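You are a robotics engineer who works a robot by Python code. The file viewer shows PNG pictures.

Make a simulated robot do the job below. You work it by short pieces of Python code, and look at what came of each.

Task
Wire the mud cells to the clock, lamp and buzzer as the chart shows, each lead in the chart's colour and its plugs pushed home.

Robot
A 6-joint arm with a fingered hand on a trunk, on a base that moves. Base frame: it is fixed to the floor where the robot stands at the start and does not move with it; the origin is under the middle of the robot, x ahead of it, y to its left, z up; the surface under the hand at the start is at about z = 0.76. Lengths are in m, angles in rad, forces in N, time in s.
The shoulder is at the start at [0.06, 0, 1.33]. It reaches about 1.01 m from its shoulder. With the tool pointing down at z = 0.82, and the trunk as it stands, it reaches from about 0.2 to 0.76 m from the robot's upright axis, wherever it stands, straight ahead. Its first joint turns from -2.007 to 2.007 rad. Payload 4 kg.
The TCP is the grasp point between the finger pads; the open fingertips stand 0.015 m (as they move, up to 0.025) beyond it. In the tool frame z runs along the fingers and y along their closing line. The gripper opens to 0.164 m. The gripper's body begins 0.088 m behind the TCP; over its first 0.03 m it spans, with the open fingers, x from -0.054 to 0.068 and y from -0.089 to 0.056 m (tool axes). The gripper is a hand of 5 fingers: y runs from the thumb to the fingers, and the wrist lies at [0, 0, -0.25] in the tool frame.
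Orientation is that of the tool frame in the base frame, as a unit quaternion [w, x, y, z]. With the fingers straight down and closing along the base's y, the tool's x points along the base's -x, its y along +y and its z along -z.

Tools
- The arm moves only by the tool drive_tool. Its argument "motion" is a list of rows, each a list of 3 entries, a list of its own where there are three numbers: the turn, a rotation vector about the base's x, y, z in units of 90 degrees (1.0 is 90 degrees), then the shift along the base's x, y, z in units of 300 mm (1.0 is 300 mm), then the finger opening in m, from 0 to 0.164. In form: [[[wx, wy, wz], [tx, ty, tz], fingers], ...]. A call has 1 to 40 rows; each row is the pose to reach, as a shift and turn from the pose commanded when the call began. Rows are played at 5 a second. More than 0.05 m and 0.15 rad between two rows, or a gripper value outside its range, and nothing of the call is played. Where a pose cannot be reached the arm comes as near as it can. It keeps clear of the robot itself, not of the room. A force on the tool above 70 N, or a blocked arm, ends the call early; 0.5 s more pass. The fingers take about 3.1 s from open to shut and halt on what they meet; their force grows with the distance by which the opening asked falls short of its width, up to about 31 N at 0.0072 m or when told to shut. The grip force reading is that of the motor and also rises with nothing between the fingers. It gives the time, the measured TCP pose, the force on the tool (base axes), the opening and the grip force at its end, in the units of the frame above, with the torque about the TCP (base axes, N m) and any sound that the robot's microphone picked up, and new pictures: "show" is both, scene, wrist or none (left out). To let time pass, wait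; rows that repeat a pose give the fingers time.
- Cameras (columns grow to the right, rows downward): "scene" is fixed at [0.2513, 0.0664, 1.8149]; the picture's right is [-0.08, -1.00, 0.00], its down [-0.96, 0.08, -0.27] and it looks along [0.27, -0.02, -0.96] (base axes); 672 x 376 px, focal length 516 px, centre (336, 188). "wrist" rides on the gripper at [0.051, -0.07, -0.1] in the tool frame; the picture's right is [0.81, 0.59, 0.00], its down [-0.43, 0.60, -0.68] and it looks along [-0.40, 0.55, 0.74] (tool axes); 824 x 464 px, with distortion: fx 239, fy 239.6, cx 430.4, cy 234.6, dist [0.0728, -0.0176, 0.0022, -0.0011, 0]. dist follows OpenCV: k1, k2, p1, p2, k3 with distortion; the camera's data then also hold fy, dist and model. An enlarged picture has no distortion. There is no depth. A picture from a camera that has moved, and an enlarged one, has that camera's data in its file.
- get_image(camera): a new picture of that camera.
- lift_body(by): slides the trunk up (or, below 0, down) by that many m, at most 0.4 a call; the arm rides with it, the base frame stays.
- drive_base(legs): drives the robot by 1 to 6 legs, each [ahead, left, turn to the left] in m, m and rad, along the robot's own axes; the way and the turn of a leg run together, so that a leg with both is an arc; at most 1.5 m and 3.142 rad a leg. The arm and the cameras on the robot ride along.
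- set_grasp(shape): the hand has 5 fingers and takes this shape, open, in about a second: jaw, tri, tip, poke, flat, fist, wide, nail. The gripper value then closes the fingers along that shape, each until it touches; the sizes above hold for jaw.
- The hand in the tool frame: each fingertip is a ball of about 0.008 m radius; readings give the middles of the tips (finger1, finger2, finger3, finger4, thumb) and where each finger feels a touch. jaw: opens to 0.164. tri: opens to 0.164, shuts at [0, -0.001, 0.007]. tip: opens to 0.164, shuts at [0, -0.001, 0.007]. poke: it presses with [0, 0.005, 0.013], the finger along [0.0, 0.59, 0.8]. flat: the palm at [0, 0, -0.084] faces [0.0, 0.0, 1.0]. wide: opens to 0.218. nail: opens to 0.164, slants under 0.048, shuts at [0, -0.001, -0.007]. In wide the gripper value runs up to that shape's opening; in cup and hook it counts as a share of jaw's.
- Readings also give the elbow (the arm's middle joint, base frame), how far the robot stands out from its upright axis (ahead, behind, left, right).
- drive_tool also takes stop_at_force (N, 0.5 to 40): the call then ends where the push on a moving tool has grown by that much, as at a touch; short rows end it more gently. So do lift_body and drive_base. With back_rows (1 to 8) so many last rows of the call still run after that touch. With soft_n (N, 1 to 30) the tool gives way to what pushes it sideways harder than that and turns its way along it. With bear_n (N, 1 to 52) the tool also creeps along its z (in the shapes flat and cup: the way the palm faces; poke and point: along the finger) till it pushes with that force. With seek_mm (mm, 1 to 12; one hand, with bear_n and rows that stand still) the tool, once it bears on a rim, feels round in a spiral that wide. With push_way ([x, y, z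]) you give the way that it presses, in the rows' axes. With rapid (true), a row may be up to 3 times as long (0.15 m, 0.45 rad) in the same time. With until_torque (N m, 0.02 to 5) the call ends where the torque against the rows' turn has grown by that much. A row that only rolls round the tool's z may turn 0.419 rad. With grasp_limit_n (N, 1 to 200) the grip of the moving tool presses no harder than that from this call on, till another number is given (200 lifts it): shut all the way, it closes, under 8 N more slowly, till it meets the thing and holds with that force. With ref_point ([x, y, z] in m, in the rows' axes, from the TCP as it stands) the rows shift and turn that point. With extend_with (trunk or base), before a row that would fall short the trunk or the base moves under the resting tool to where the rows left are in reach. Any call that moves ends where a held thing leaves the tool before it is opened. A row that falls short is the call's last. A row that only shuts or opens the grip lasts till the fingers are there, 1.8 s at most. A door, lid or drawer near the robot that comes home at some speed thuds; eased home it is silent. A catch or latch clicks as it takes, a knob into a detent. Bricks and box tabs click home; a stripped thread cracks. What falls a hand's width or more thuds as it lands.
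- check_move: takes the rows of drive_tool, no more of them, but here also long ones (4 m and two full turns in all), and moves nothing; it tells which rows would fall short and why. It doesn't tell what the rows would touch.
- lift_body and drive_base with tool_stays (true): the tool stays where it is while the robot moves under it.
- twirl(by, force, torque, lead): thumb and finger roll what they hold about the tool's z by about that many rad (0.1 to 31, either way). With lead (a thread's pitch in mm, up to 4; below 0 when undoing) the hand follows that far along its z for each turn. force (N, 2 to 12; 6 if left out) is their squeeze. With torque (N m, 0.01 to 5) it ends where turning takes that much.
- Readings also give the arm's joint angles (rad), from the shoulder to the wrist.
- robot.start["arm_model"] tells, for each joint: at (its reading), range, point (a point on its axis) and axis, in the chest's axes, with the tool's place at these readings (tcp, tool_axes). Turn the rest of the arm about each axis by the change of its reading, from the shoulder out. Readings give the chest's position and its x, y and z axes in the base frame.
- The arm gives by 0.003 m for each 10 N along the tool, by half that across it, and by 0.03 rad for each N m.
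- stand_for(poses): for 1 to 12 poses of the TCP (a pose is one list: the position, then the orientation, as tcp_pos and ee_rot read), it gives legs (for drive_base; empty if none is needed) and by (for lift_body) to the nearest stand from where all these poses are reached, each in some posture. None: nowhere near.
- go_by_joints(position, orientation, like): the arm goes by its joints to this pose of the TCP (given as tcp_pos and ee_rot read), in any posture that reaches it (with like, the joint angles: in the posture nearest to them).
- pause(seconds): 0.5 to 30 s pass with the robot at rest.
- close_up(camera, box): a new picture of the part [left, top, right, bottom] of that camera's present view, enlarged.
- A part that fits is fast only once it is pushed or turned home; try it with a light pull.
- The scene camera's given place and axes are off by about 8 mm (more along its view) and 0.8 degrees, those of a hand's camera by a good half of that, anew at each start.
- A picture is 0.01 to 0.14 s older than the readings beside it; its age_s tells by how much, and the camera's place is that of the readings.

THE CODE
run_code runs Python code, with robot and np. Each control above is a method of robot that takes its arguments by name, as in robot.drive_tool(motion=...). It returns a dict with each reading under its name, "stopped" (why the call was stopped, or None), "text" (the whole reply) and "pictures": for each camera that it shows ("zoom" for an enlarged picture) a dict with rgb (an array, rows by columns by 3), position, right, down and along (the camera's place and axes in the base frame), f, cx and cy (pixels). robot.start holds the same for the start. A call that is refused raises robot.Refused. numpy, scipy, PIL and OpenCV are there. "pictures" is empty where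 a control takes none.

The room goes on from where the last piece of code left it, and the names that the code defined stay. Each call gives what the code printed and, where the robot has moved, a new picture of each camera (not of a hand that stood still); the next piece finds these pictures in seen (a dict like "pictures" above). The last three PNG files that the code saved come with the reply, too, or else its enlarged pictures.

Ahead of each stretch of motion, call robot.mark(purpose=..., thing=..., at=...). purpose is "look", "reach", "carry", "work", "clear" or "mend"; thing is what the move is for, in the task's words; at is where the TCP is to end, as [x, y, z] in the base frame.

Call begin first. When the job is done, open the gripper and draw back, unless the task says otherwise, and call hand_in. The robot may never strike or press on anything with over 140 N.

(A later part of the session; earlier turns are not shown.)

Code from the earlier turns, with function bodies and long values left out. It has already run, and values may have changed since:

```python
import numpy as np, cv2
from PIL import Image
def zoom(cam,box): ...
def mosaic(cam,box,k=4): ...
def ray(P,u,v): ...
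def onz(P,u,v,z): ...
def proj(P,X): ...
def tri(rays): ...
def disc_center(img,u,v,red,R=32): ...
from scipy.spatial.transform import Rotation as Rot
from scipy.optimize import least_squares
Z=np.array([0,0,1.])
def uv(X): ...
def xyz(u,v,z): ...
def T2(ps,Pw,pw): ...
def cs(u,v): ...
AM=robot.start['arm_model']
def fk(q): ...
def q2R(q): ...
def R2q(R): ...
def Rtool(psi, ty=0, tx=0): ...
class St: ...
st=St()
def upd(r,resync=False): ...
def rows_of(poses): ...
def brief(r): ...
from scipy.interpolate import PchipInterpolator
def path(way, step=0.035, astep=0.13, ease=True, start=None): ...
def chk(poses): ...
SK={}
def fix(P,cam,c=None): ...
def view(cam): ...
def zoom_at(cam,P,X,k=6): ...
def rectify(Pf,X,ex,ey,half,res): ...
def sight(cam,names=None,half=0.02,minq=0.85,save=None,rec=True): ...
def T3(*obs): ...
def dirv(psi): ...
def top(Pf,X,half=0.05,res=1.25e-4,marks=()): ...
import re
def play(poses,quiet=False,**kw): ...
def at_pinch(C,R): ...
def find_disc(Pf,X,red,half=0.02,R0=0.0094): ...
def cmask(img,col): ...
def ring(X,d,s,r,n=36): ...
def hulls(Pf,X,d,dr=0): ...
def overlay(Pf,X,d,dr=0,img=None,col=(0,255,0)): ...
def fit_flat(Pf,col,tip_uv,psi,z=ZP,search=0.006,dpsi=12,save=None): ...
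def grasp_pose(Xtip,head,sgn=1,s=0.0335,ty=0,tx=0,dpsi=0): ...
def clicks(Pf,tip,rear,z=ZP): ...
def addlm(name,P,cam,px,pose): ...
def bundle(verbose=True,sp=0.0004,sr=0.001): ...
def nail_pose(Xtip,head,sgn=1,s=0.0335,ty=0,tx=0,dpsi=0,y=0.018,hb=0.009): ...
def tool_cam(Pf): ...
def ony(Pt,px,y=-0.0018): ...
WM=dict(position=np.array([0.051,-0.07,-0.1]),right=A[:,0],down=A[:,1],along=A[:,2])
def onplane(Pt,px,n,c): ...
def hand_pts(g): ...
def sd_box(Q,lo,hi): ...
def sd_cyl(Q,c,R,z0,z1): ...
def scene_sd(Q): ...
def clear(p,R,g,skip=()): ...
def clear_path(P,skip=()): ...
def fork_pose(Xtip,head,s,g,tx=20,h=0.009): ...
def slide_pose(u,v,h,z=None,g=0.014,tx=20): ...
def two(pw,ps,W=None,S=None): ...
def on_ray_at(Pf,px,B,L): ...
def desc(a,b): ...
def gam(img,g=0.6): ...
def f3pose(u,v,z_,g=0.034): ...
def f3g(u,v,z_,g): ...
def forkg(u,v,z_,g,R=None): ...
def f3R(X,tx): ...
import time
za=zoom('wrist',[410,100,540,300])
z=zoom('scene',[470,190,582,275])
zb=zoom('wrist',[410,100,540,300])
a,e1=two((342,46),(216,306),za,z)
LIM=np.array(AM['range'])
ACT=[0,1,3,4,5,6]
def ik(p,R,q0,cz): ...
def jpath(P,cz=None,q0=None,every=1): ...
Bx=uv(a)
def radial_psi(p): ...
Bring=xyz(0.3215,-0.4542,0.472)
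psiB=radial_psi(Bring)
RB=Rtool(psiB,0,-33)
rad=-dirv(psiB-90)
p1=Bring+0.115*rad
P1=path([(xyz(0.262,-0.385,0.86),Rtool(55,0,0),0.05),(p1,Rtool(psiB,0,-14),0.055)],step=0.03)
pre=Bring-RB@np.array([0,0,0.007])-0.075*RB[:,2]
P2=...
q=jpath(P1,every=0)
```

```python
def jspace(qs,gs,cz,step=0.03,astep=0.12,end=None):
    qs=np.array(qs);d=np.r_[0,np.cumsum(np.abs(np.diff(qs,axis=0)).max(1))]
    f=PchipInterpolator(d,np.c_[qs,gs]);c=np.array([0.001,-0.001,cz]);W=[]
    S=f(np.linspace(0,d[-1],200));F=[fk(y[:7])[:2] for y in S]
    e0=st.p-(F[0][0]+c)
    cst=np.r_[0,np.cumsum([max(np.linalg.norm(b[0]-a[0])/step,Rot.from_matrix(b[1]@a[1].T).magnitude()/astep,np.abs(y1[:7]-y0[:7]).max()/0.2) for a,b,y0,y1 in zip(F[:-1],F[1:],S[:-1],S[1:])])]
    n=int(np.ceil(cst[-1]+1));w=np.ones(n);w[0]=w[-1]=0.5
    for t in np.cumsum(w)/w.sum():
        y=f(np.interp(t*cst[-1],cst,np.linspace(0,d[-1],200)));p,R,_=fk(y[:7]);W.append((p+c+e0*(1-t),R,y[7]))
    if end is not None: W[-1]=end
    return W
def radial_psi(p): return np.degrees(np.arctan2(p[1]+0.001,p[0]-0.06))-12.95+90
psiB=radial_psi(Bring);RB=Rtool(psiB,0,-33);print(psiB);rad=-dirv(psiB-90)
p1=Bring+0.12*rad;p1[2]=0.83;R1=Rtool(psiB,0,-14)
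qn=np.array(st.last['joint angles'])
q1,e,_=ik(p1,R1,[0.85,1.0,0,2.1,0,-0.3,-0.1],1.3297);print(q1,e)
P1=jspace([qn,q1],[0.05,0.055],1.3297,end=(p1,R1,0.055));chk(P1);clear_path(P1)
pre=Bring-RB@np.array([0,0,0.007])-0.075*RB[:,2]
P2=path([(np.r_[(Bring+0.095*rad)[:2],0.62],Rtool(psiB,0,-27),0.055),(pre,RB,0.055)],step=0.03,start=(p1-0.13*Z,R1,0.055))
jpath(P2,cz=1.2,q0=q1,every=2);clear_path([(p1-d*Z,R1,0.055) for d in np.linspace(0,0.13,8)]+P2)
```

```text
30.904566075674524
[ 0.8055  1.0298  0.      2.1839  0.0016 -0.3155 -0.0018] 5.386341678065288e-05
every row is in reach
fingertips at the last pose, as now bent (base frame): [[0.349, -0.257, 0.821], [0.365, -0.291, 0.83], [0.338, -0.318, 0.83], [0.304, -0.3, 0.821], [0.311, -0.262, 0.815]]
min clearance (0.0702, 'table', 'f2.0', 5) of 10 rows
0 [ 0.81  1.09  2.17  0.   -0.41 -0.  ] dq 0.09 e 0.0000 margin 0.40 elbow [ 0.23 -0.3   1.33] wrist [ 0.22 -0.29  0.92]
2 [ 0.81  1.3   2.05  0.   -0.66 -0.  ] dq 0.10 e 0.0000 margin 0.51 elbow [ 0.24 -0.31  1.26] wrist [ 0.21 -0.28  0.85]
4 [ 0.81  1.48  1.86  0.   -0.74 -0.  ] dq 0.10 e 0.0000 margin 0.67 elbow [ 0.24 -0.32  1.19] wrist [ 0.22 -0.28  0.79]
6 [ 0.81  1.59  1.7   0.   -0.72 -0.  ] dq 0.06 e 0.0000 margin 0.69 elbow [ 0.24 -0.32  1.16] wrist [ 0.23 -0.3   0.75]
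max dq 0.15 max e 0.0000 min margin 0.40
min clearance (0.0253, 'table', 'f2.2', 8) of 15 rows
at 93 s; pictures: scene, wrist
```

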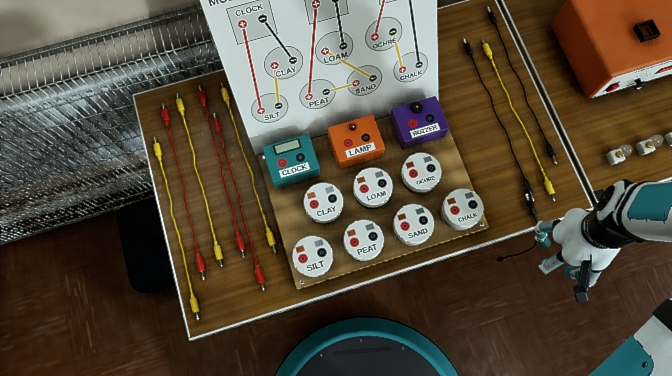

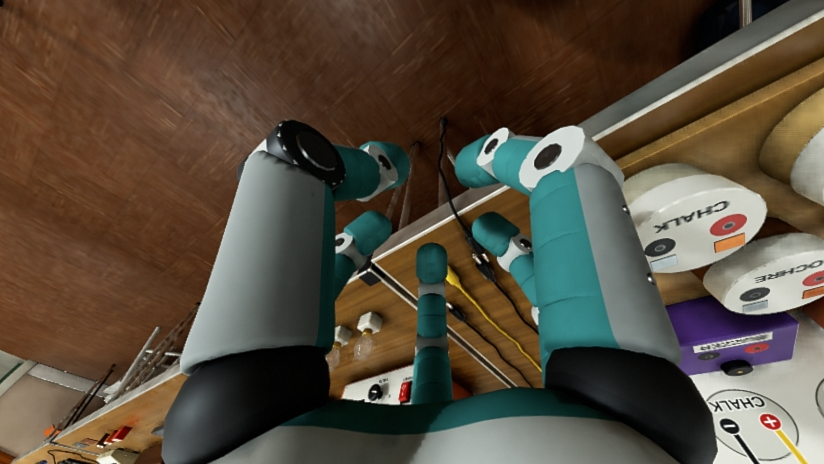

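```python
robot.mark(purpose='mend',thing='black lead, hanging plug',at=Bring.tolist())
r=play(P1)
r=robot.lift_body(by=-0.13);upd(r);st.p=st.p-0.13*Z;brief(r)
r=play(P2)
za=zoom('wrist',[340,110,540,300]);zf=fix(za,'wrist');Image.fromarray(gam(overlay(zf,Bring-0.036*Z,-Z),0.75)).save('a.png')
```

```text
t 95.7 uvz [ 0.2625 -0.3518  0.8297] err mm [ 2.7  0.1 -0.3] deg [-0.32  0.18  0.03] F [-0.3, 0.1, -0.1] T [-0.02, -0.05, -0.01] gap 0.0537 grip 0.0 stopped None
  q [0.803, 1.025, 0.0, 2.189, 0.024, -0.318, -0.023] chest [0.0015, -0.0012, 1.3288]
   fingertips: [[0.0344, -0.0114, 0.0072], [0.021, 0.0292, 0.0057], [-0.0216, 0.028, 0.007], [-0.032, -0.0113, 0.0073], [0.0005, -0.036, 0.0073]]
   joints allow a turn about the tool's z of: [2.967, -2.967]
t 97.9 uvz [ 0.2593 -0.3517  0.7012] err mm [-0.5 -0.6  1.2] deg [-0.37  0.3   0.12] F [0.2, 0.0, -0.1] T [-0.02, 0.03, -0.01] gap 0.0537 grip 0.1 stopped None
  q [0.805, 1.03, 0.0, 2.185, 0.023, -0.319, -0.024] chest [0.0009, -0.001, 1.2024]
   fingertips: [[0.0344, -0.0114, 0.0072], [0.021, 0.0292, 0.0057], [-0.0216, 0.028, 0.007], [-0.032, -0.0113, 0.0073], [0.0005, -0.036, 0.0073]]
t 99.8 uvz [ 0.2977 -0.4174  0.5411] err mm [-0.5 -1.7  0.3] deg [-0.02  0.32 -0.26] F [-0.6, -0.5, -1.1] T [0.0, -0.01, -0.01] gap 0.0538 grip 0.0 stopped None
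  q [0.803, 1.587, 0.0, 1.698, 0.014, -0.714, -0.007] chest [0.0011, -0.0011, 1.2023]
   fingertips: [[0.0344, -0.0114, 0.0072], [0.021, 0.0292, 0.0057], [-0.0216, 0.028, 0.007], [-0.032, -0.0113, 0.0073], [0.0005, -0.036, 0.0073]]
   joints allow a turn about the tool's z of: [2.967, -2.967]
at 100 s; pictures: scene, wrist, a.png
```

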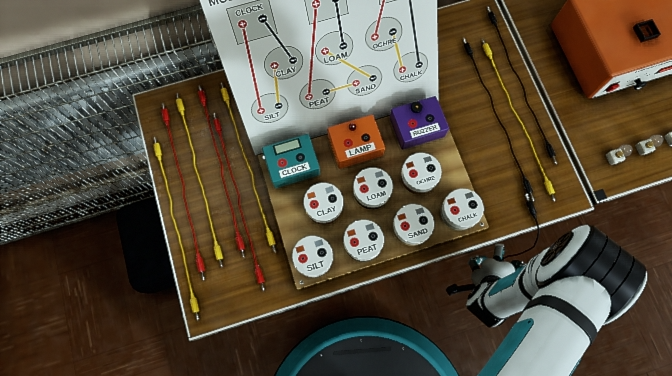

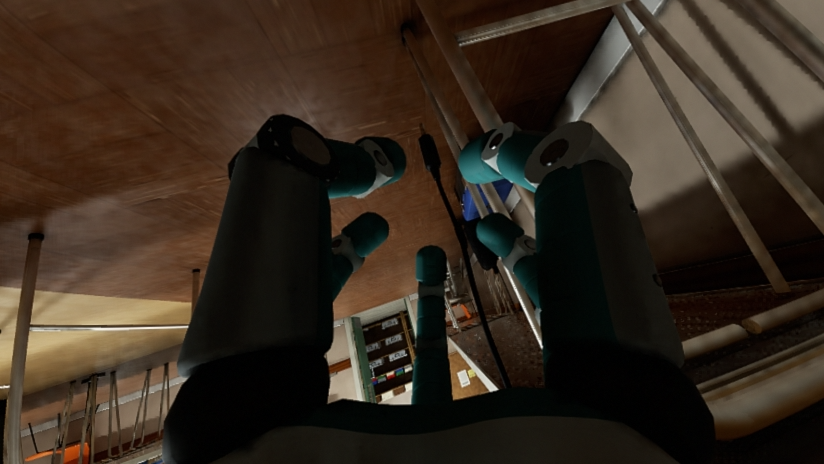

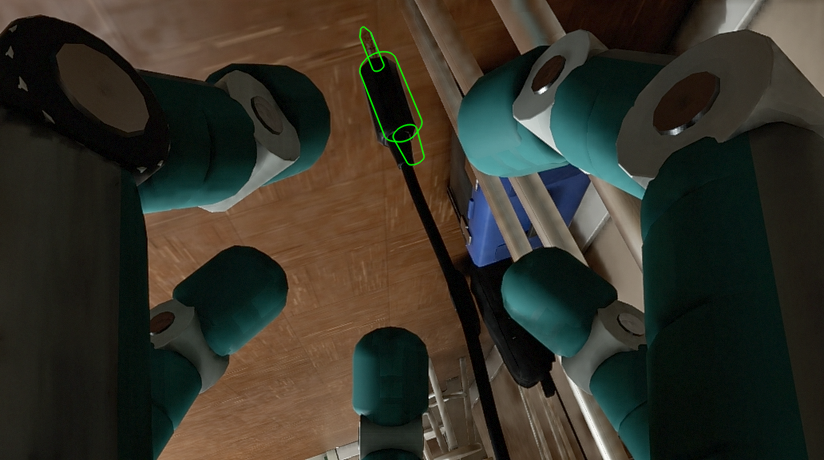

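```python
zc_=zoom('wrist',[390,110,480,200]);zcf=fix(zc_,'wrist');Image.fromarray(gam(zc_['rgb'],0.5)).save('a.png')
c,e=two((386,98),(219,306),za,z);print(uv(c),e)
b,e=two((406,167),(239,302),za,z);print(uv(b),e)
for a in on_ray_at(zf,(366,32),b,0.055): print(desc(a,b))
```

```text
[ 0.3201 -0.4515  0.4678] [0.0007 0.0007]
[ 0.3181 -0.4548  0.4922] [0.0002 0.0002]
tip [ 0.3221 -0.4544  0.4374] rear [ 0.3181 -0.4548  0.4922] len 0.0550 droop 85.8 head 5.9
tip [ 0.3088 -0.4008  0.4884] rear [ 0.3181 -0.4548  0.4922] len 0.0550 droop 4.0 head 99.7
at 100 s; pictures: a.png
```

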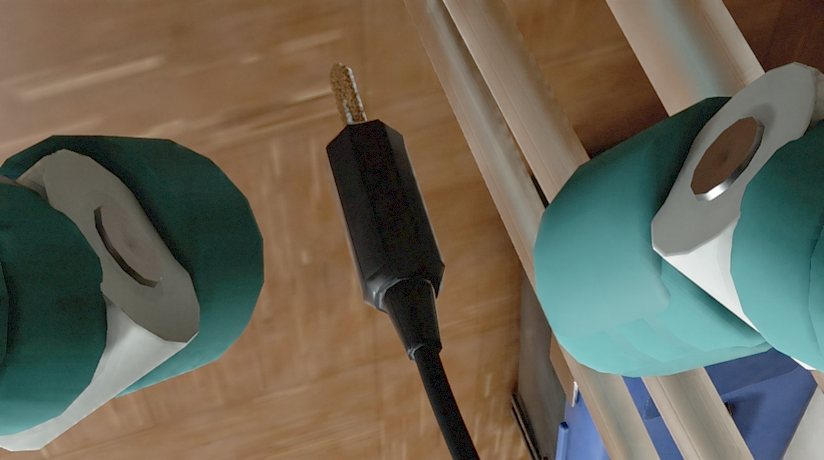

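```python
tipB=xyz(0.3215,-0.4540,0.4378);rearB=xyz(0.3185,-0.4543,0.4925);dB=(tipB-rearB)/np.linalg.norm(tipB-rearB)
Cg=tipB-0.034*dB;Pg=Cg-RB@np.array([0,0,0.006])-0.6*(st.mp-st.p)
robot.mark(purpose='reach',thing='black lead, first plug',at=Pg.tolist())
P=path([(Pg-0.03*RB[:,2],RB,0.05),(Pg,RB,0.04)],step=0.015)
r=play(P+[(Pg,RB,0.02),(Pg,RB,0.0),(Pg,RB,0.0)],grasp_limit_n=15)
za=zoom('wrist',[370,150,510,300]);zf=fix(za,'wrist');Image.fromarray(gam(za['rgb'],0.5)).save('a.png')
```

```text
t 103.9 uvz [ 0.3182 -0.4508  0.4756] err mm [-0.2 -0.4 -1. ] deg [-0.02  0.32 -0.26] F [0.5, -0.1, 0.5] T [0.01, -0.01, 0.01] gap 0.0164 grip 15.3 stopped None
  q [0.805, 1.773, 0.0, 1.379, 0.014, -0.581, -0.01] chest [0.0011, -0.0011, 1.2023]
   mean force: [0.08, -0.35, 0.02]
   fingertips: [[0.0103, -0.0031, 0.004], [0.0055, 0.0082, 0.0038], [-0.0077, 0.0095, 0.0036], [-0.0116, -0.0041, 0.0042], [-0.0003, -0.012, 0.0053]]
   touch: [[0.0066, -0.0021, 0.0035], [0.0025, 0.0049, 0.0041], [-0.0045, 0.0042, 0.0025], [-0.0073, -0.003, 0.0036], [-0.0006, -0.0072, 0.0064]]
   joints allow a turn about the tool's z of: [2.967, -2.967]
at 104 s; pictures: scene, wrist, a.png
```

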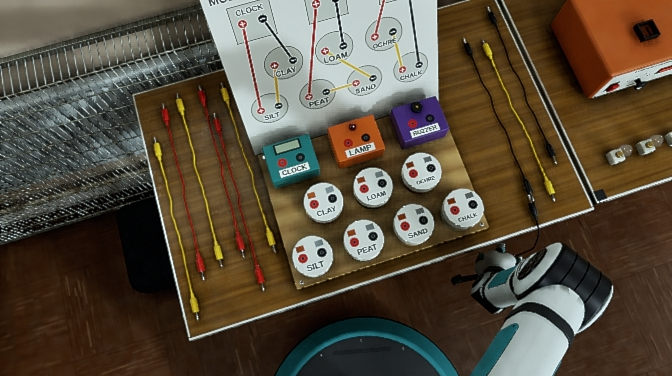

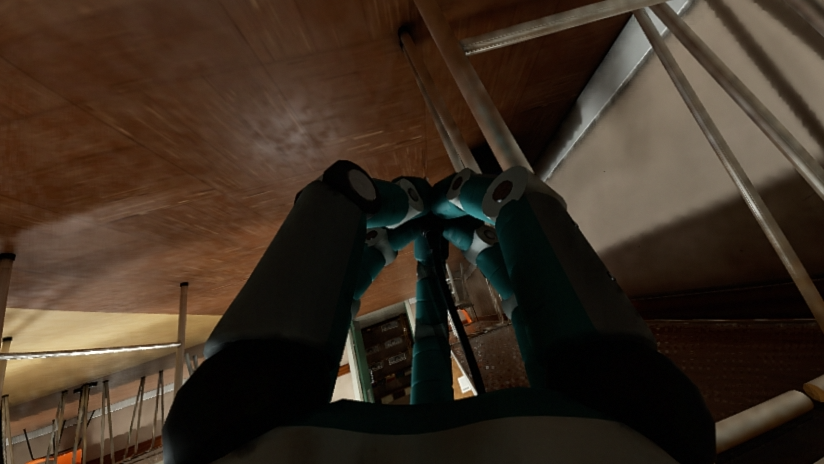

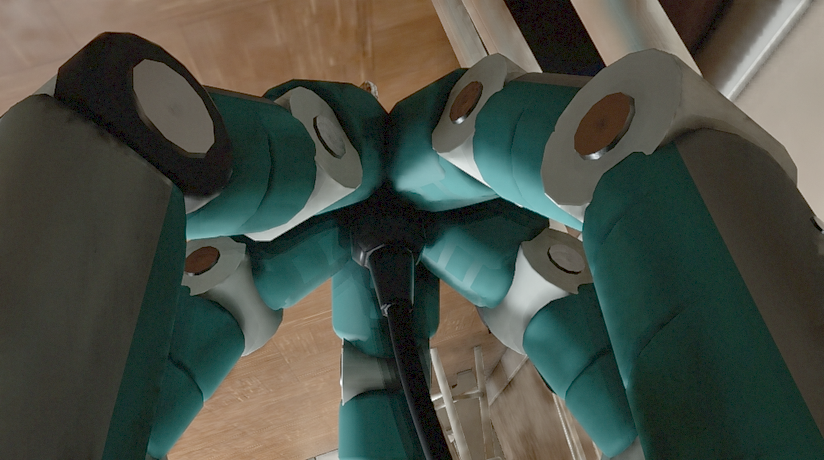

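```python
def touches(r):
    for l in r['text'].split('\n'):
        if l.startswith('touch'): return [np.array(eval(x)) for x in re.findall(r'\[[-0-9., e]+\]',l[8:])]
    return []
def inhand(Pz,tip=None,rear=None,shoulder=None,c=(0,0,0.004),sc=0.0006,prior=None,quiet=False):
    Pt=tool_cam(Pz);c=np.array(c)
    def mod(x):
        d=np.array([x[0],x[1],1.]);d/=np.linalg.norm(d);T=c+np.array([x[3],x[4],0])+x[2]*d;return T,d
    def res(x):
        T,d=mod(x);o=[x[3]/sc,x[4]/sc,x[0]/0.5,x[1]/0.5]
        for px,s,sg in ((tip,0,1.5),(rear,0.055,2.5),(shoulder,0.0448,3)):
            if px is not None: o+=list((proj(Pt,T-s*d)-px)/sg*1000/Pz['f'])
        return o
    s=least_squares(res,[0,0,0.034,0,0],x_scale=[.1,.1,.005,.001,.001]);T,d=mod(s.x)
    C=np.linalg.inv(s.jac.T@s.jac)
    if not quiet: print('tip(tool)',T,'dir',d,'tilt deg',np.degrees(np.arccos(d[2])).round(1),'L',s.x[2].round(4),'ctr',s.x[3:],'sd',np.sqrt(np.diag(C)),'cost',round(s.cost,1))
    return T,d,Pt
print(np.mean(touches(r),0))
T,d,Pt=inhand(za,tip=(369,85),rear=(397,313),shoulder=(390,258))
Image.fromarray(overlay(Pt,T,d,img=gam(za['rgb'],0.5))).save('a.png')
Pt=tool_cam(za)
for L in (0.03,0.034,0.04): print(L,proj(Pt,np.array([0,0,0.004+L])))
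```

```text
[-0.0007 -0.0006  0.004 ]
tip(tool) [ 0.0009 -0.0074  0.0366] dir [ 0.0426 -0.2112  0.9765] tilt deg 12.4 L 0.0334 ctr [-0.0005 -0.0004] sd [0.0078 0.01   0.0006 0.0003 0.0005] cost 1.7
0.03 [386.8568 119.3016]
0.034 [386.7261 109.2399]
0.04 [386.5391  94.8387]
at 104 s; pictures: a.png
```

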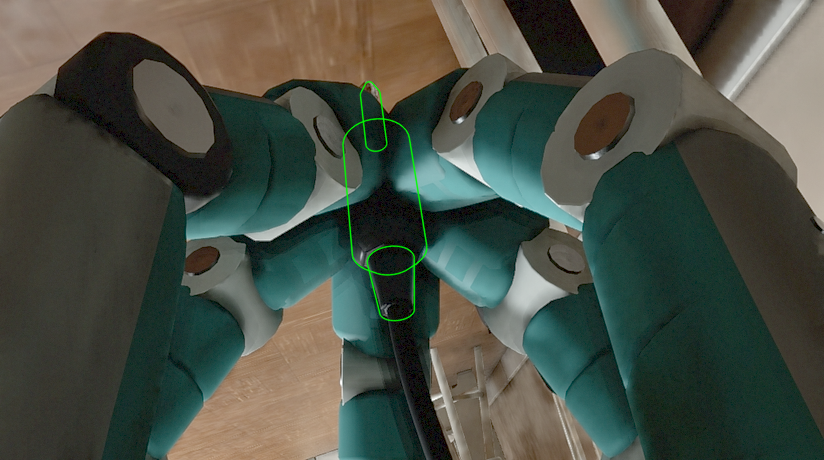

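```python
robot.mark(purpose='carry',thing='black lead, first plug to LOAM minus',at=xyz(0.27,-0.17,0.95).tolist())
Pa=path([(np.r_[(Bring+0.075*rad)[:2],0.58],Rtool(psiB,0,-28),0),(np.r_[(Bring+0.12*rad)[:2],0.72],R1,0),(np.r_[(Bring+0.12*rad)[:2],0.80],R1,0)],step=0.035)
q1=jpath(Pa,every=0);clear_path(Pa)
p2=xyz(0.25,-0.27,0.93);q2,e,_=ik(p2,Rtool(0),[0.7,0.6,0,2.2,0,0.3,0.6],1.2023);print(q2,e)
p3=xyz(0.25,-0.17,0.97);R3=Rtool(-75);q3,e,_=ik(p3,R3,[0.4,0.5,0,2.3,0,0.3,2.2],1.2023);print(q3,e)
sv=(st.p,st.R);st.p=Pa[-1][0]
Pb=jspace([q1,q2,q3],[0,0,0],1.2023,step=0.035,astep=0.13,end=(p3,R3,0));st.p=sv[0]
P=Pa+Pb;chk(P);clear_path(P)
```

```text
max dq 0.14 max e 0.0000 min margin 0.22
min clearance (0.0394, 'table', 'body', 5) of 12 rows
[ 0.7009  0.2461  0.      2.4874 -0.0013  0.4091  0.645 ] 3.06369178827315e-07
[ 0.4558 -0.0513  0.      2.6973 -0.0006  0.4966  2.1984] 0.00013476120700599623
would fall short: row 21, 22, 23, 24, 25, 26, 27, 28, 29 (row 21: joint 3 at its end (1 is at the shoulder); short by 0.006 m and 0.052 rad; the last pose is in reach with the trunk moved by 0.2 m; with extend_with the robot looks for a place from which the rows are in reach)
fingertips at the last pose, as now bent (base frame): [[0.289, -0.118, 0.966], [0.276, -0.119, 0.966], [0.27, -0.108, 0.966], [0.28, -0.097, 0.966], [0.293, -0.104, 0.965]]
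min clearance (0.0394, 'table', 'body', 5) of 28 rows
at 104 s; pictures: scene, wrist
```

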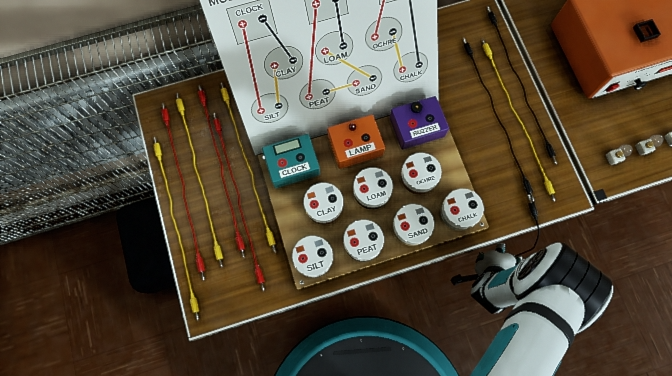

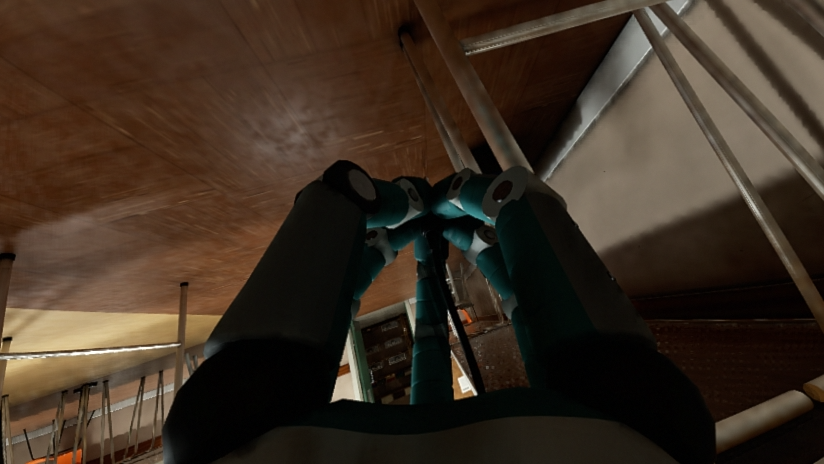

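```python
Pa=path([(np.r_[(Bring+0.075*rad)[:2],0.57],Rtool(psiB,0,-28),0),(np.r_[(Bring+0.12*rad)[:2],0.68],R1,0)],step=0.035)
r=play(Pa)
r=robot.lift_body(by=0.13);upd(r);st.p=st.p+0.13*Z;brief(r)
cz=r['chest position'][2];q1=np.array(r['joint angles'])
p2=xyz(0.255,-0.27,0.92);q2,e,_=ik(p2,Rtool(0),[0.7,0.6,0,2.2,0,0.3,0.6],cz);print(q2,e)
p3=xyz(0.275,-0.17,0.95);R3=Rtool(-75);q3,e,_=ik(p3,R3,[0.4,0.5,0,2.3,0,0.3,2.2],cz);print(q3,e)
Pb=jspace([q1,q2,q3],[0,0,0],cz,step=0.035,astep=0.13,end=(p3,R3,0));chk(Pb);clear_path(Pb)
za=zoom('wrist',[370,150,510,300]);zf=fix(za,'wrist');Image.fromarray(gam(za['rgb'],0.6)).save('a.png')
```

```text
t 106.1 uvz [ 0.2595 -0.3512  0.6814] err mm [-0.4 -0.   1.4] deg [-0.    0.04 -0.19] F [-0.8, -0.3, 0.4] T [0.0, -0.01, 0.01] gap 0.0162 grip 15.7 stopped None
  q [0.806, 1.089, 0.0, 2.145, 0.009, -0.339, -0.005] chest [0.001, -0.001, 1.2023]
   fingertips: [[0.011, -0.004, 0.0033], [0.0054, 0.0084, 0.0042], [-0.0077, 0.0095, 0.0036], [-0.0116, -0.0041, 0.0042], [-0.0003, -0.012, 0.0053]]
   touch: [[0.0058, -0.0022, 0.0034], [0.0036, 0.0036, 0.0043], [-0.004, 0.0044, 0.0028], [-0.0067, -0.0032, 0.0044], [0.0003, -0.0073, 0.0064]]
   joints allow a turn about the tool's z of: [2.967, -2.967]
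t 108.2 uvz [ 0.2604 -0.3516  0.8103] err mm [ 0.6 -0.2  0.3] deg [-0.05  0.14 -0.2 ] F [0.3, -0.6, 0.4] T [0.0, 0.0, 0.0] gap 0.0162 grip 15.1 stopped None
  q [0.806, 1.086, 0.0, 2.147, 0.009, -0.337, -0.007] chest [0.0024, -0.0011, 1.3285]
   fingertips: [[0.011, -0.004, 0.0033], [0.0054, 0.0084, 0.0042], [-0.0077, 0.0095, 0.0036], [-0.0116, -0.0041, 0.0042], [-0.0003, -0.012, 0.0053]]
   touch: [[0.0065, -0.0026, 0.0045], [0.0034, 0.0039, 0.0039], [-0.0038, 0.005, 0.0026], [-0.0069, -0.0031, 0.0042], [-0.0003, -0.0068, 0.006]]
[ 0.6887  0.7103  0.      2.371  -0.0079  0.0612  0.6639] 3.6768008885145115e-07
[ 0.3969  0.5752  0.      2.5575 -0.0115  0.0099  2.2682] 2.6763687841616995e-05
every row is in reach
fingertips at the last pose, as now bent (base frame): [[0.315, -0.112, 0.947], [0.302, -0.113, 0.947], [0.295, -0.102, 0.947], [0.304, -0.092, 0.947], [0.317, -0.098, 0.946]]
min clearance (0.0876, 'table', 'f2.0', 0) of 16 rows
at 108 s; pictures: scene, wrist, a.png
```

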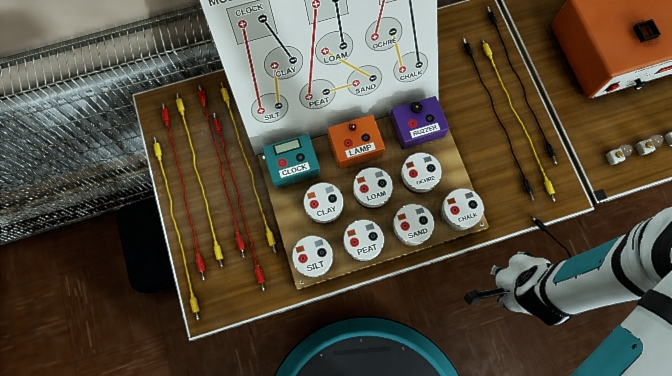

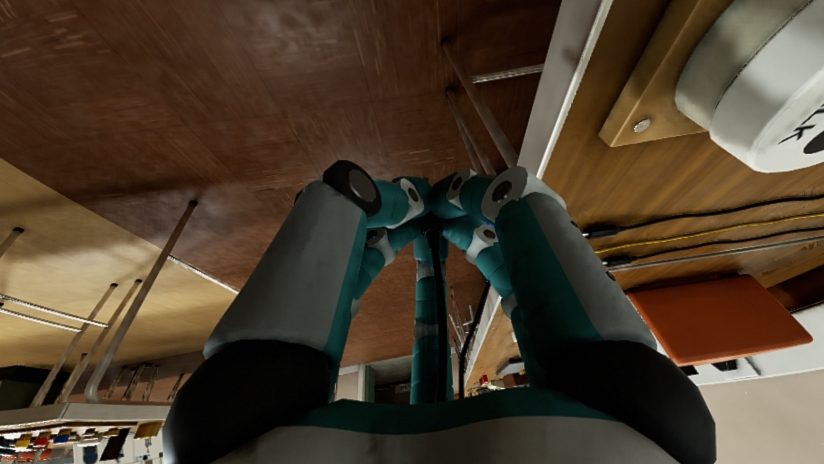

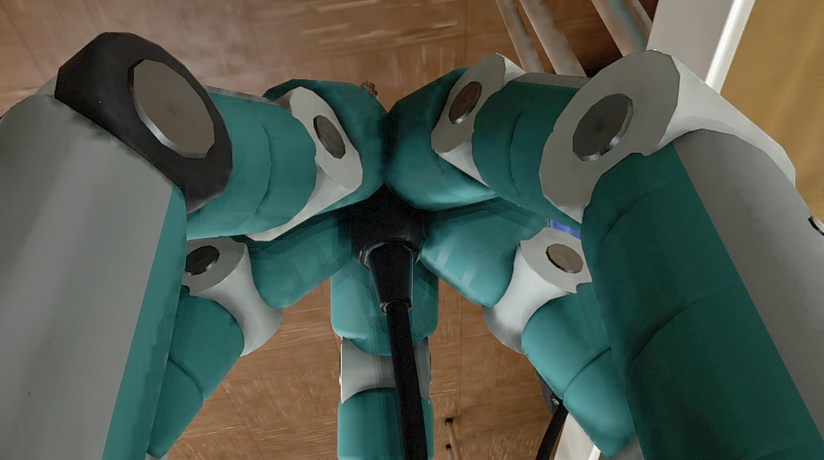

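```python
r=play(Pb)
za=zoom('wrist',[370,150,510,300]);zf=fix(za,'wrist');Image.fromarray(gam(za['rgb'],0.6)).save('a.png')
z=zoom('scene',[300,200,520,376]);Image.fromarray(gam(z['rgb'],0.7)).save('c.png')
g=sight('wrist',save='b.png')
```

```text
t 112.5 uvz [ 0.2743 -0.1704  0.952 ] err mm [-0.6 -0.6  2. ] deg [ 0.47  0.12 -0.05] F [-0.8, 0.9, -0.2] T [0.03, 0.01, 0.03] gap 0.0162 grip 14.9 stopped None
  q [0.408, 0.569, 0.0, 2.559, 0.361, 0.019, 1.887] chest [0.0009, 0.0006, 1.3297]
   fingertips: [[0.011, -0.004, 0.0033], [0.0054, 0.0084, 0.0042], [-0.0077, 0.0095, 0.0036], [-0.0116, -0.0041, 0.0042], [-0.0003, -0.012, 0.0053]]
   touch: [[0.0061, -0.0021, 0.004], [0.0031, 0.0036, 0.0038], [-0.0039, 0.0052, 0.0027], [-0.0073, -0.0035, 0.0046], [-0.0004, -0.0073, 0.006]]
   joints allow a turn about the tool's z of: [1.745, -5.76]
SILT+ d(uv) mm [-0.8 -0.3] R 9.37 q 1.0 |
at 114 s; pictures: scene, wrist, a.png, c.png, b.png
```

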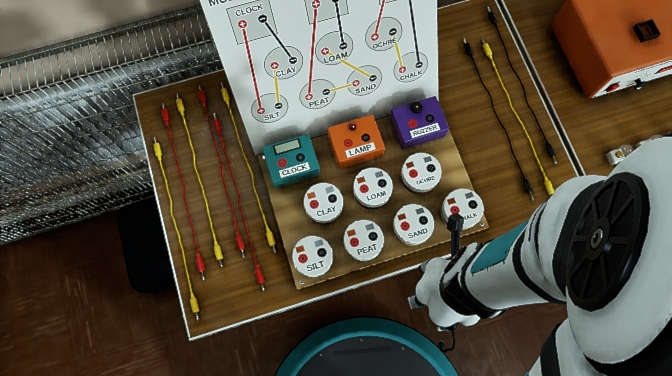

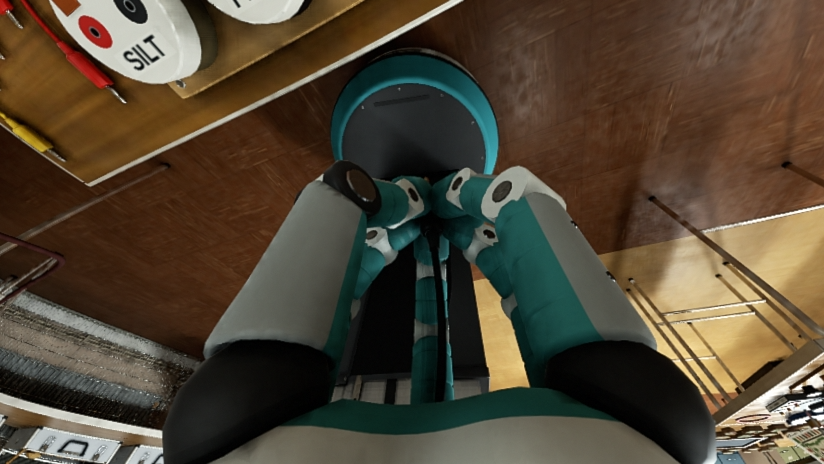

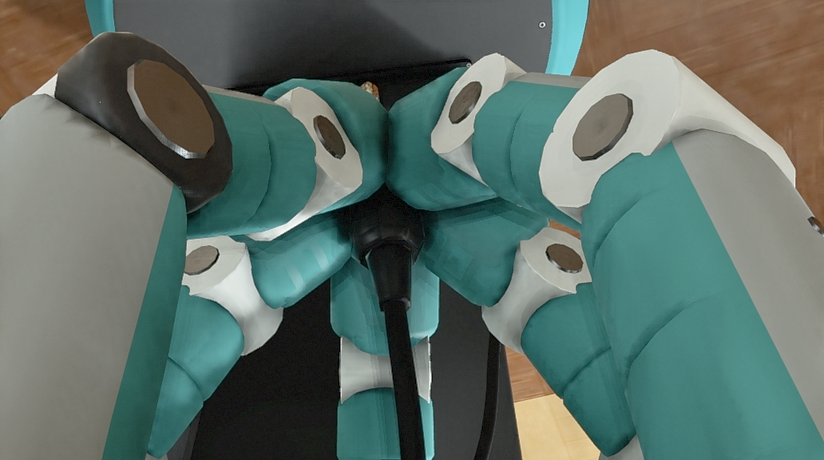

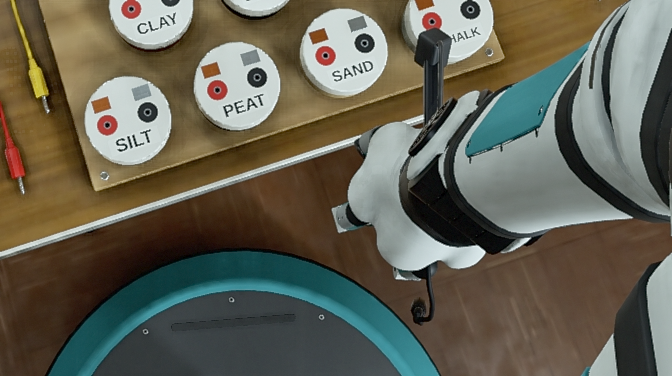

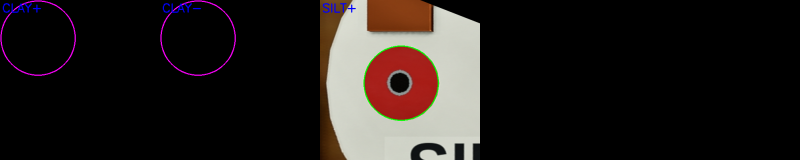

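```python
T,d,Pt=inhand(za,tip=(369,85),rear=(396,306),shoulder=(390,255))
def Rplug(psi,d):
    ax=np.cross(d,[0,0,1.]);a=np.arcsin(np.linalg.norm(ax));M=Rot.from_rotvec(ax/(np.linalg.norm(ax)+1e-12)*a).as_matrix()
    return Rtool(psi)@M
def tip_at(X,R,g=0): return (X-R@T,R,g)
Ri=Rplug(-75,d);print(Ri@d)
S=SK['LOAM-'].copy()
P=path([(xyz(0.39,-0.168,0.925),Rtool(-75,0,-5),0),tip_at(S+0.03*Z,Ri)],step=0.03)
robot.mark(purpose='carry',thing='black lead, first plug to LOAM minus',at=tip_at(S,Ri)[0].tolist())
chk(P);clear_path(P)
r=play(P)
za=zoom('wrist',[370,120,510,270]);zf=fix(za,'wrist');Image.fromarray(gam(za['rgb'],0.7)).save('a.png')
z=zoom('scene',[330,150,520,330]);Image.fromarray(gam(z['rgb'],0.7)).save('c.png')
g=sight('wrist',save='b.png')
```

```text
tip(tool) [ 0.0006 -0.007   0.0376] dir [ 0.0317 -0.1934  0.9806] tilt deg 11.3 L 0.0343 ctr [-0.0005 -0.0003] sd [0.0077 0.0097 0.0006 0.0003 0.0005] cost 0.8
[ 0.  0. -1.]
every row is in reach
fingertips at the last pose, as now bent (base frame): [[0.55, -0.055, 0.887], [0.537, -0.056, 0.889], [0.53, -0.045, 0.89], [0.539, -0.034, 0.887], [0.553, -0.041, 0.884]]
min clearance (0.0508, 'LOAM', 'f5.0', 9) of 10 rows
t 117.2 uvz [ 0.5166 -0.1667  0.8904] err mm [-1.7 -0.3 -0.6] deg [ 0.45 -0.13 -0.29] F [0.4, 0.4, -0.8] T [0.02, -0.01, 0.03] gap 0.0162 grip 15.7 stopped None
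  q [0.063, 1.004, 0.0, 1.696, -0.113, 0.627, 2.693] chest [0.0026, 0.0012, 1.329]
   fingertips: [[0.011, -0.004, 0.0033], [0.0054, 0.0084, 0.0042], [-0.0077, 0.0095, 0.0036], [-0.0116, -0.0041, 0.0042], [-0.0003, -0.012, 0.0053]]
   touch: [[0.0062, -0.0019, 0.0036], [0.0033, 0.0039, 0.0048], [-0.0042, 0.0049, 0.0031], [-0.0068, -0.0028, 0.0037], [0.0002, -0.0075, 0.006]]
   joints allow a turn about the tool's z of: [0.175, -5.585]
CLOCK+ d(uv) mm [0.7 0.7] R 9.33 q 1.0 | CLOCK- d(uv) mm [0.7 1. ] R 9.34 q 1.0 | CLAY+ d(uv) mm [1.3 1.3] R 9.34 q 1.0 | LOAM- d(uv) mm [1.1 2.1] R 9.31 q 1.0 | OCHRE+ d(uv) mm [1.1 2.5] R 9.33 q 1.0 | OCHRE- d(uv) mm [1.1 2.7] R 9.33 q 1.0 |
at 117 s; pictures: scene, wrist, a.png, c.png, b.png
```

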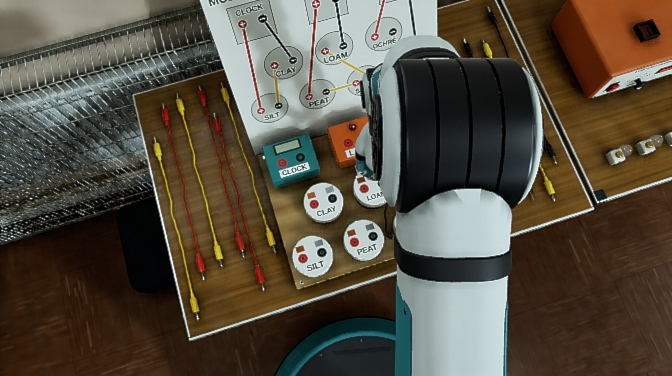

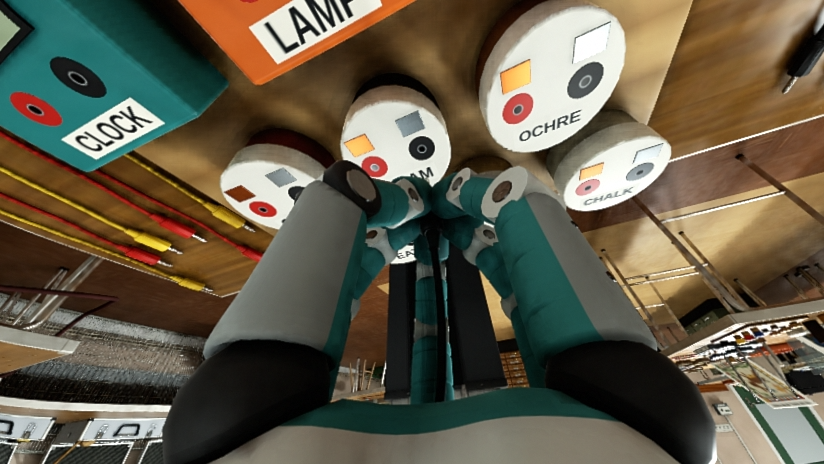

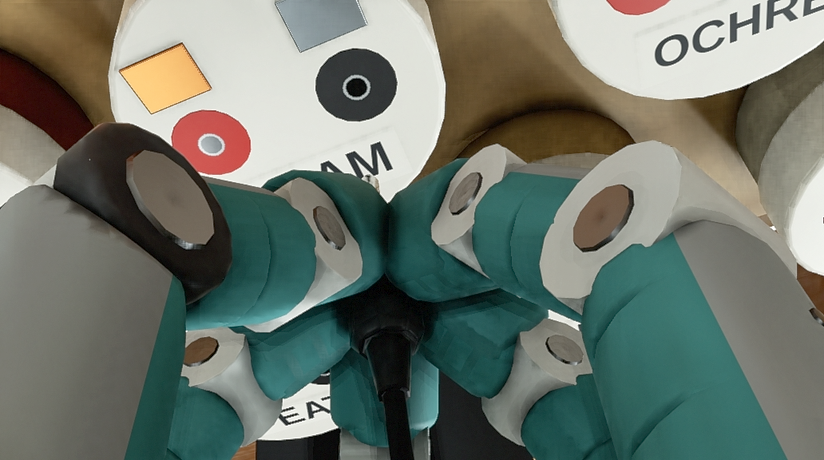

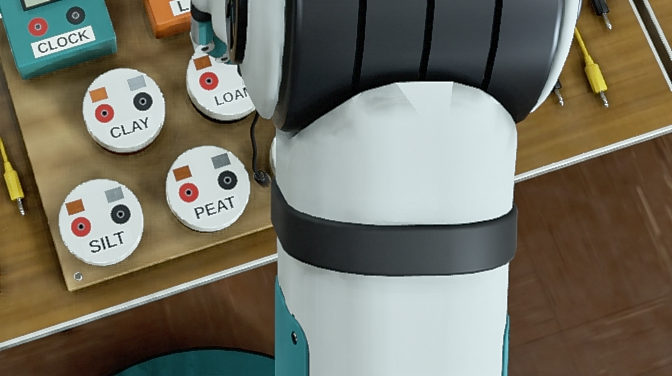

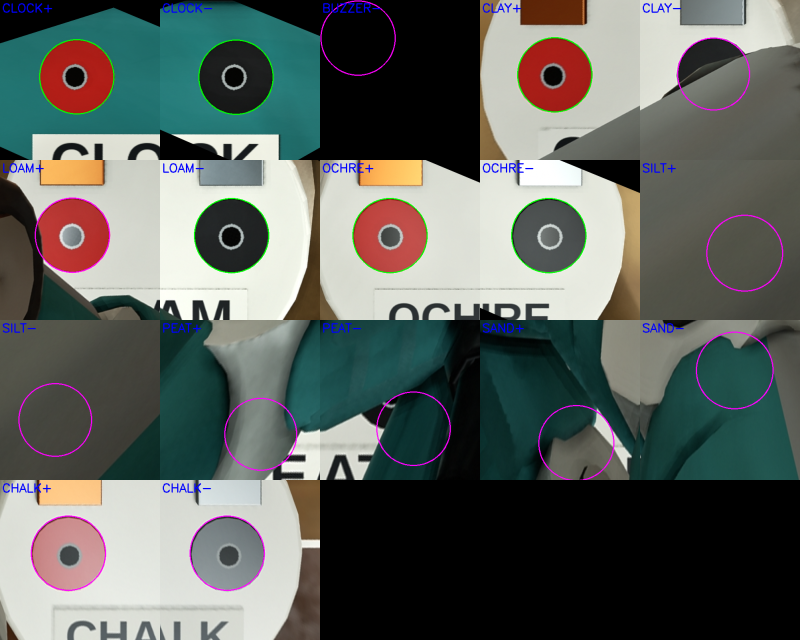

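```python
D=bundle()
T,d,Pt=inhand(za,tip=(369,176),rear=(394,398),shoulder=(388,347))
def true_tool(Pz):
    # tool pose implied by a picture's camera pose (nominal mount)
    A=np.array([Pz['right'],Pz['down'],Pz['along']]).T;B=np.array([WM['right'],WM['down'],WM['along']]).T
    uu,_,vt=np.linalg.svd(A@B.T);R=uu@vt;return Pz['position']-R@WM['position'],R
pt,Rt=true_tool(za);print('pic tool - reading',(pt-st.mp)*1e3,np.degrees(Rot.from_matrix(Rt@st.mR.T).as_rotvec()),'pic - cmd',(pt-st.p)*1e3)
g=sight('wrist',['LOAM-','OCHRE+','OCHRE-','CLAY+'],half=0.014,rec=False)
print('tip - socket',(pt+Rt@T-g['LOAM-'][0])*1e3,'plug dir',Rt@d)
zt=zoom('wrist',[400,160,460,200]);Image.fromarray(zt['rgb']).save('a.png')
```

```text
wrist [0.3704 0.0319 0.0721] [-0.992   3.3788  3.1336] sd [0.0568 0.1066 0.0882] [0.4731 0.8519 1.0686]
scene [ 0.1054 -0.0433  0.1064] [-3.8327 -4.6485  7.7345]
z [0.822  0.0001] sd [0.0011 0.0002 0.001  0.0008] cost 11.9 175
pose offs [[-1.0, 0.5, 0.2, 0.0, 0.4, 0.2], [1.3, -0.4, -0.5, -0.4, -0.7, 0.0], [0.2, 0.2, 0.2, 0.2, -0.1, -0.0], [-0.1, -0.6, -0.6, -0.3, 0.2, -0.2], [-0.0, 1.0, -0.3, 0.4, 0.1, -0.0]]
[('CLOCK+', [0.6191, 0.0131, 0.8221]), ('BUZZER-', [0.6199, -0.3045, 0.8221]), ('LOAM-', [0.5177, -0.1648, 0.822]), ('SILT+', [0.4214, 0.0287, 0.822]), ('CHALK-', [0.4221, -0.3208, 0.822])]
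worst [('scene', 1, 'K2', [0.23, 0.18]), ('wrist', 2, 'K2', [-0.1, 0.2]), ('wrist', 7, 'OCHRE-', [-0.16, -0.09])]
tip(tool) [ 0.0008 -0.0067  0.037 ] dir [ 0.0374 -0.1904  0.981 ] tilt deg 11.2 L 0.0337 ctr [-0.0004 -0.0003] sd [0.0077 0.0097 0.0006 0.0003 0.0005] cost 0.5
pic tool - reading [ 0.1741  1.7614 -0.4091] [ 0.0127 -0.0178 -0.1191] pic - cmd [-1.5619  1.4991 -0.9989]
LOAM- d(uv) mm [0.3 0.5] R 9.39 q 1.0 | OCHRE+ d(uv) mm [0.3 0.6] R 9.4 q 1.0 | OCHRE- d(uv) mm [0.3 0.6] R 9.4 q 1.0 | CLAY+ d(uv) mm [0.5 0.4] R 9.41 q 1.0 | 
tip - socket [-1.278  -0.5492 30.3398] plug dir [ 0.0025  0.0016 -1.    ]
at 117 s; pictures: a.png
```

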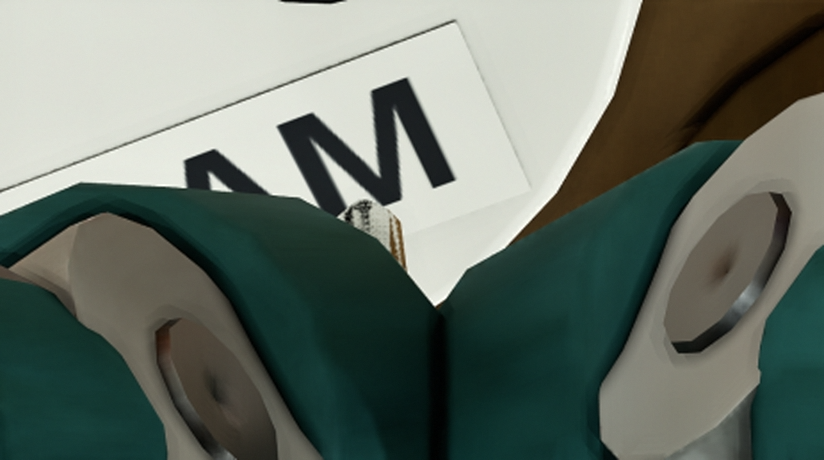

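```python
def sock_err(name,Pz=None,others=()):
    g=sight('wrist',[name]+list(others),half=0.014,rec=False,minq=0.55)
    Pz=Pz or view('wrist');pt,Rt=true_tool(Pz)
    S_=g[name][0] if name in g else SK[name]+(np.mean([g[k][0]-SK[k] for k in g],0) if g else 0)
    e=pt+Rt@T-S_;print('tip - socket mm',(e*1e3).round(2),'seen' if name in g else 'by others %d'%len(g),'dir',Rt@d);return e
e=pt+Rt@T-g['LOAM-'][0]
tg=st.p-e+0.006*Z
r=play(path([(tg,st.R,0)],step=0.01))
za=zoom('wrist',[385,140,475,250]);Image.fromarray(za['rgb']).save('a.png')
e=sock_err('LOAM-',za,['LOAM+','OCHRE+','OCHRE-'])
```

```text
t 118.3 uvz [ 0.5197 -0.1675  0.8678] err mm [ 0.2 -0.9  1.2] deg [ 0.41  0.03 -0.29] F [0.4, 0.5, 0.2] T [-0.02, 0.01, 0.0] gap 0.0162 grip 15.2 stopped None
  q [0.063, 1.063, 0.0, 1.656, -0.117, 0.607, 2.697] chest [0.0027, 0.0012, 1.329]
   fingertips: [[0.011, -0.004, 0.0033], [0.0054, 0.0084, 0.0042], [-0.0077, 0.0095, 0.0036], [-0.0116, -0.0041, 0.0042], [-0.0003, -0.012, 0.0053]]
   touch: [[0.0057, -0.0022, 0.0047], [0.0033, 0.004, 0.0038], [-0.0038, 0.0052, 0.0032], [-0.0062, -0.0021, 0.0042], [0.0007, -0.0072, 0.0061]]
   joints allow a turn about the tool's z of: [0.175, -5.585]
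LOAM- d(uv) mm [-0.4 -0. ] R 9.34 q 0.91 | OCHRE+ d(uv) mm [-0.5  0.3] R 9.38 q 1.0 | OCHRE- d(uv) mm [-0.6  0.5] R 9.38 q 1.0 | 
tip - socket mm [-0.23 -0.73  7.02] seen dir [-0.0005 -0.0009 -1.    ]
at 118 s; pictures: scene, wrist, a.png
```

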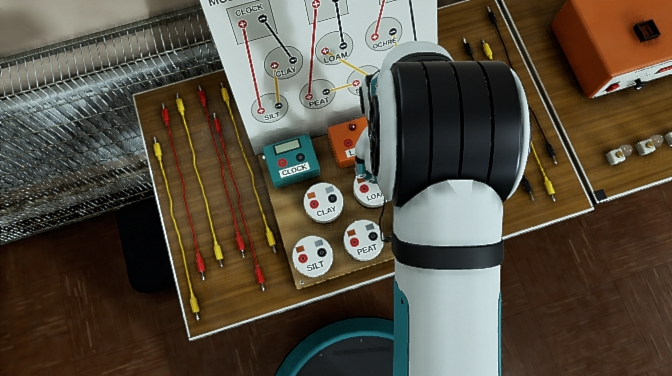

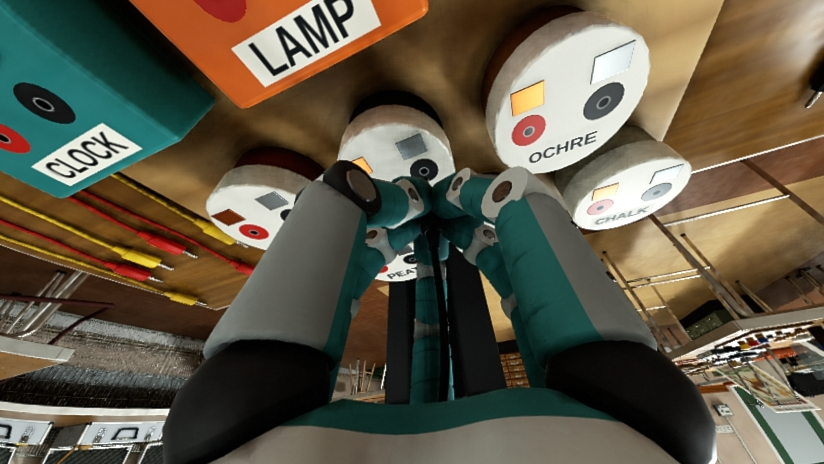

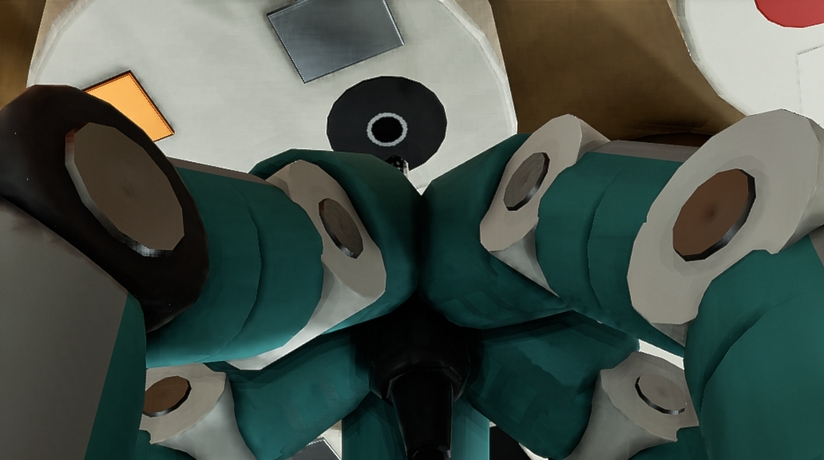

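```python
base=st.p-e   # command with the tip at the mouth
robot.mark(purpose='work',thing='black lead, plug into LOAM minus',at=(base-0.017*Z).tolist())
r=play([(base+Z*h,st.R,0) for h in (0.004,0.002,0,-0.002,-0.004,-0.007,-0.010,-0.013,-0.016,-0.018)],stop_at_force=4)
za=zoom('wrist',[385,140,475,250]);Image.fromarray(za['rgb']).save('a.png')
def depth(name,Pz):
    pt,Rt=true_tool(Pz);e=pt+Rt@T-SK[name];print('tip - socket (model) mm',(e*1e3).round(1));return e
depth('LOAM-',za)
```

```text
t 120.4 uvz [ 0.5185 -0.1665  0.854 ] err mm [-1.4 -0.9 -0. ] deg [ 0.35 -0.07 -0.28] F [-2.1, -0.2, -2.1] T [-0.01, 0.05, -0.02] gap 0.0162 grip 15.4 stopped stopped in row 8: the force on the tool changed by as much as was asked; the commanded pose now lies on the row's line, as far along as the tool got
  q [0.061, 1.1, 0.0, 1.634, -0.119, 0.595, 2.702] chest [0.0027, 0.0011, 1.3289]
   fingertips: [[0.0111, -0.0032, 0.0042], [0.0054, 0.0084, 0.0042], [-0.0074, 0.0079, 0.0037], [-0.0116, -0.0041, 0.0042], [-0.0003, -0.012, 0.0053]]
   touch: [[0.0056, -0.0023, 0.0038], [0.003, 0.0041, 0.0037], [-0.0042, 0.0038, 0.0032], [-0.0074, -0.004, 0.0038], [0.0003, -0.007, 0.0059]]
   joints allow a turn about the tool's z of: [0.175, -5.585]
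   stopped in row 8: the force on the tool changed by as much as was asked; the commanded pose now lies on the row's line, as far along as the tool got
tip - socket (model) mm [-0.4  0.  -6.3]
at 120 s; pictures: scene, wrist, a.png
```

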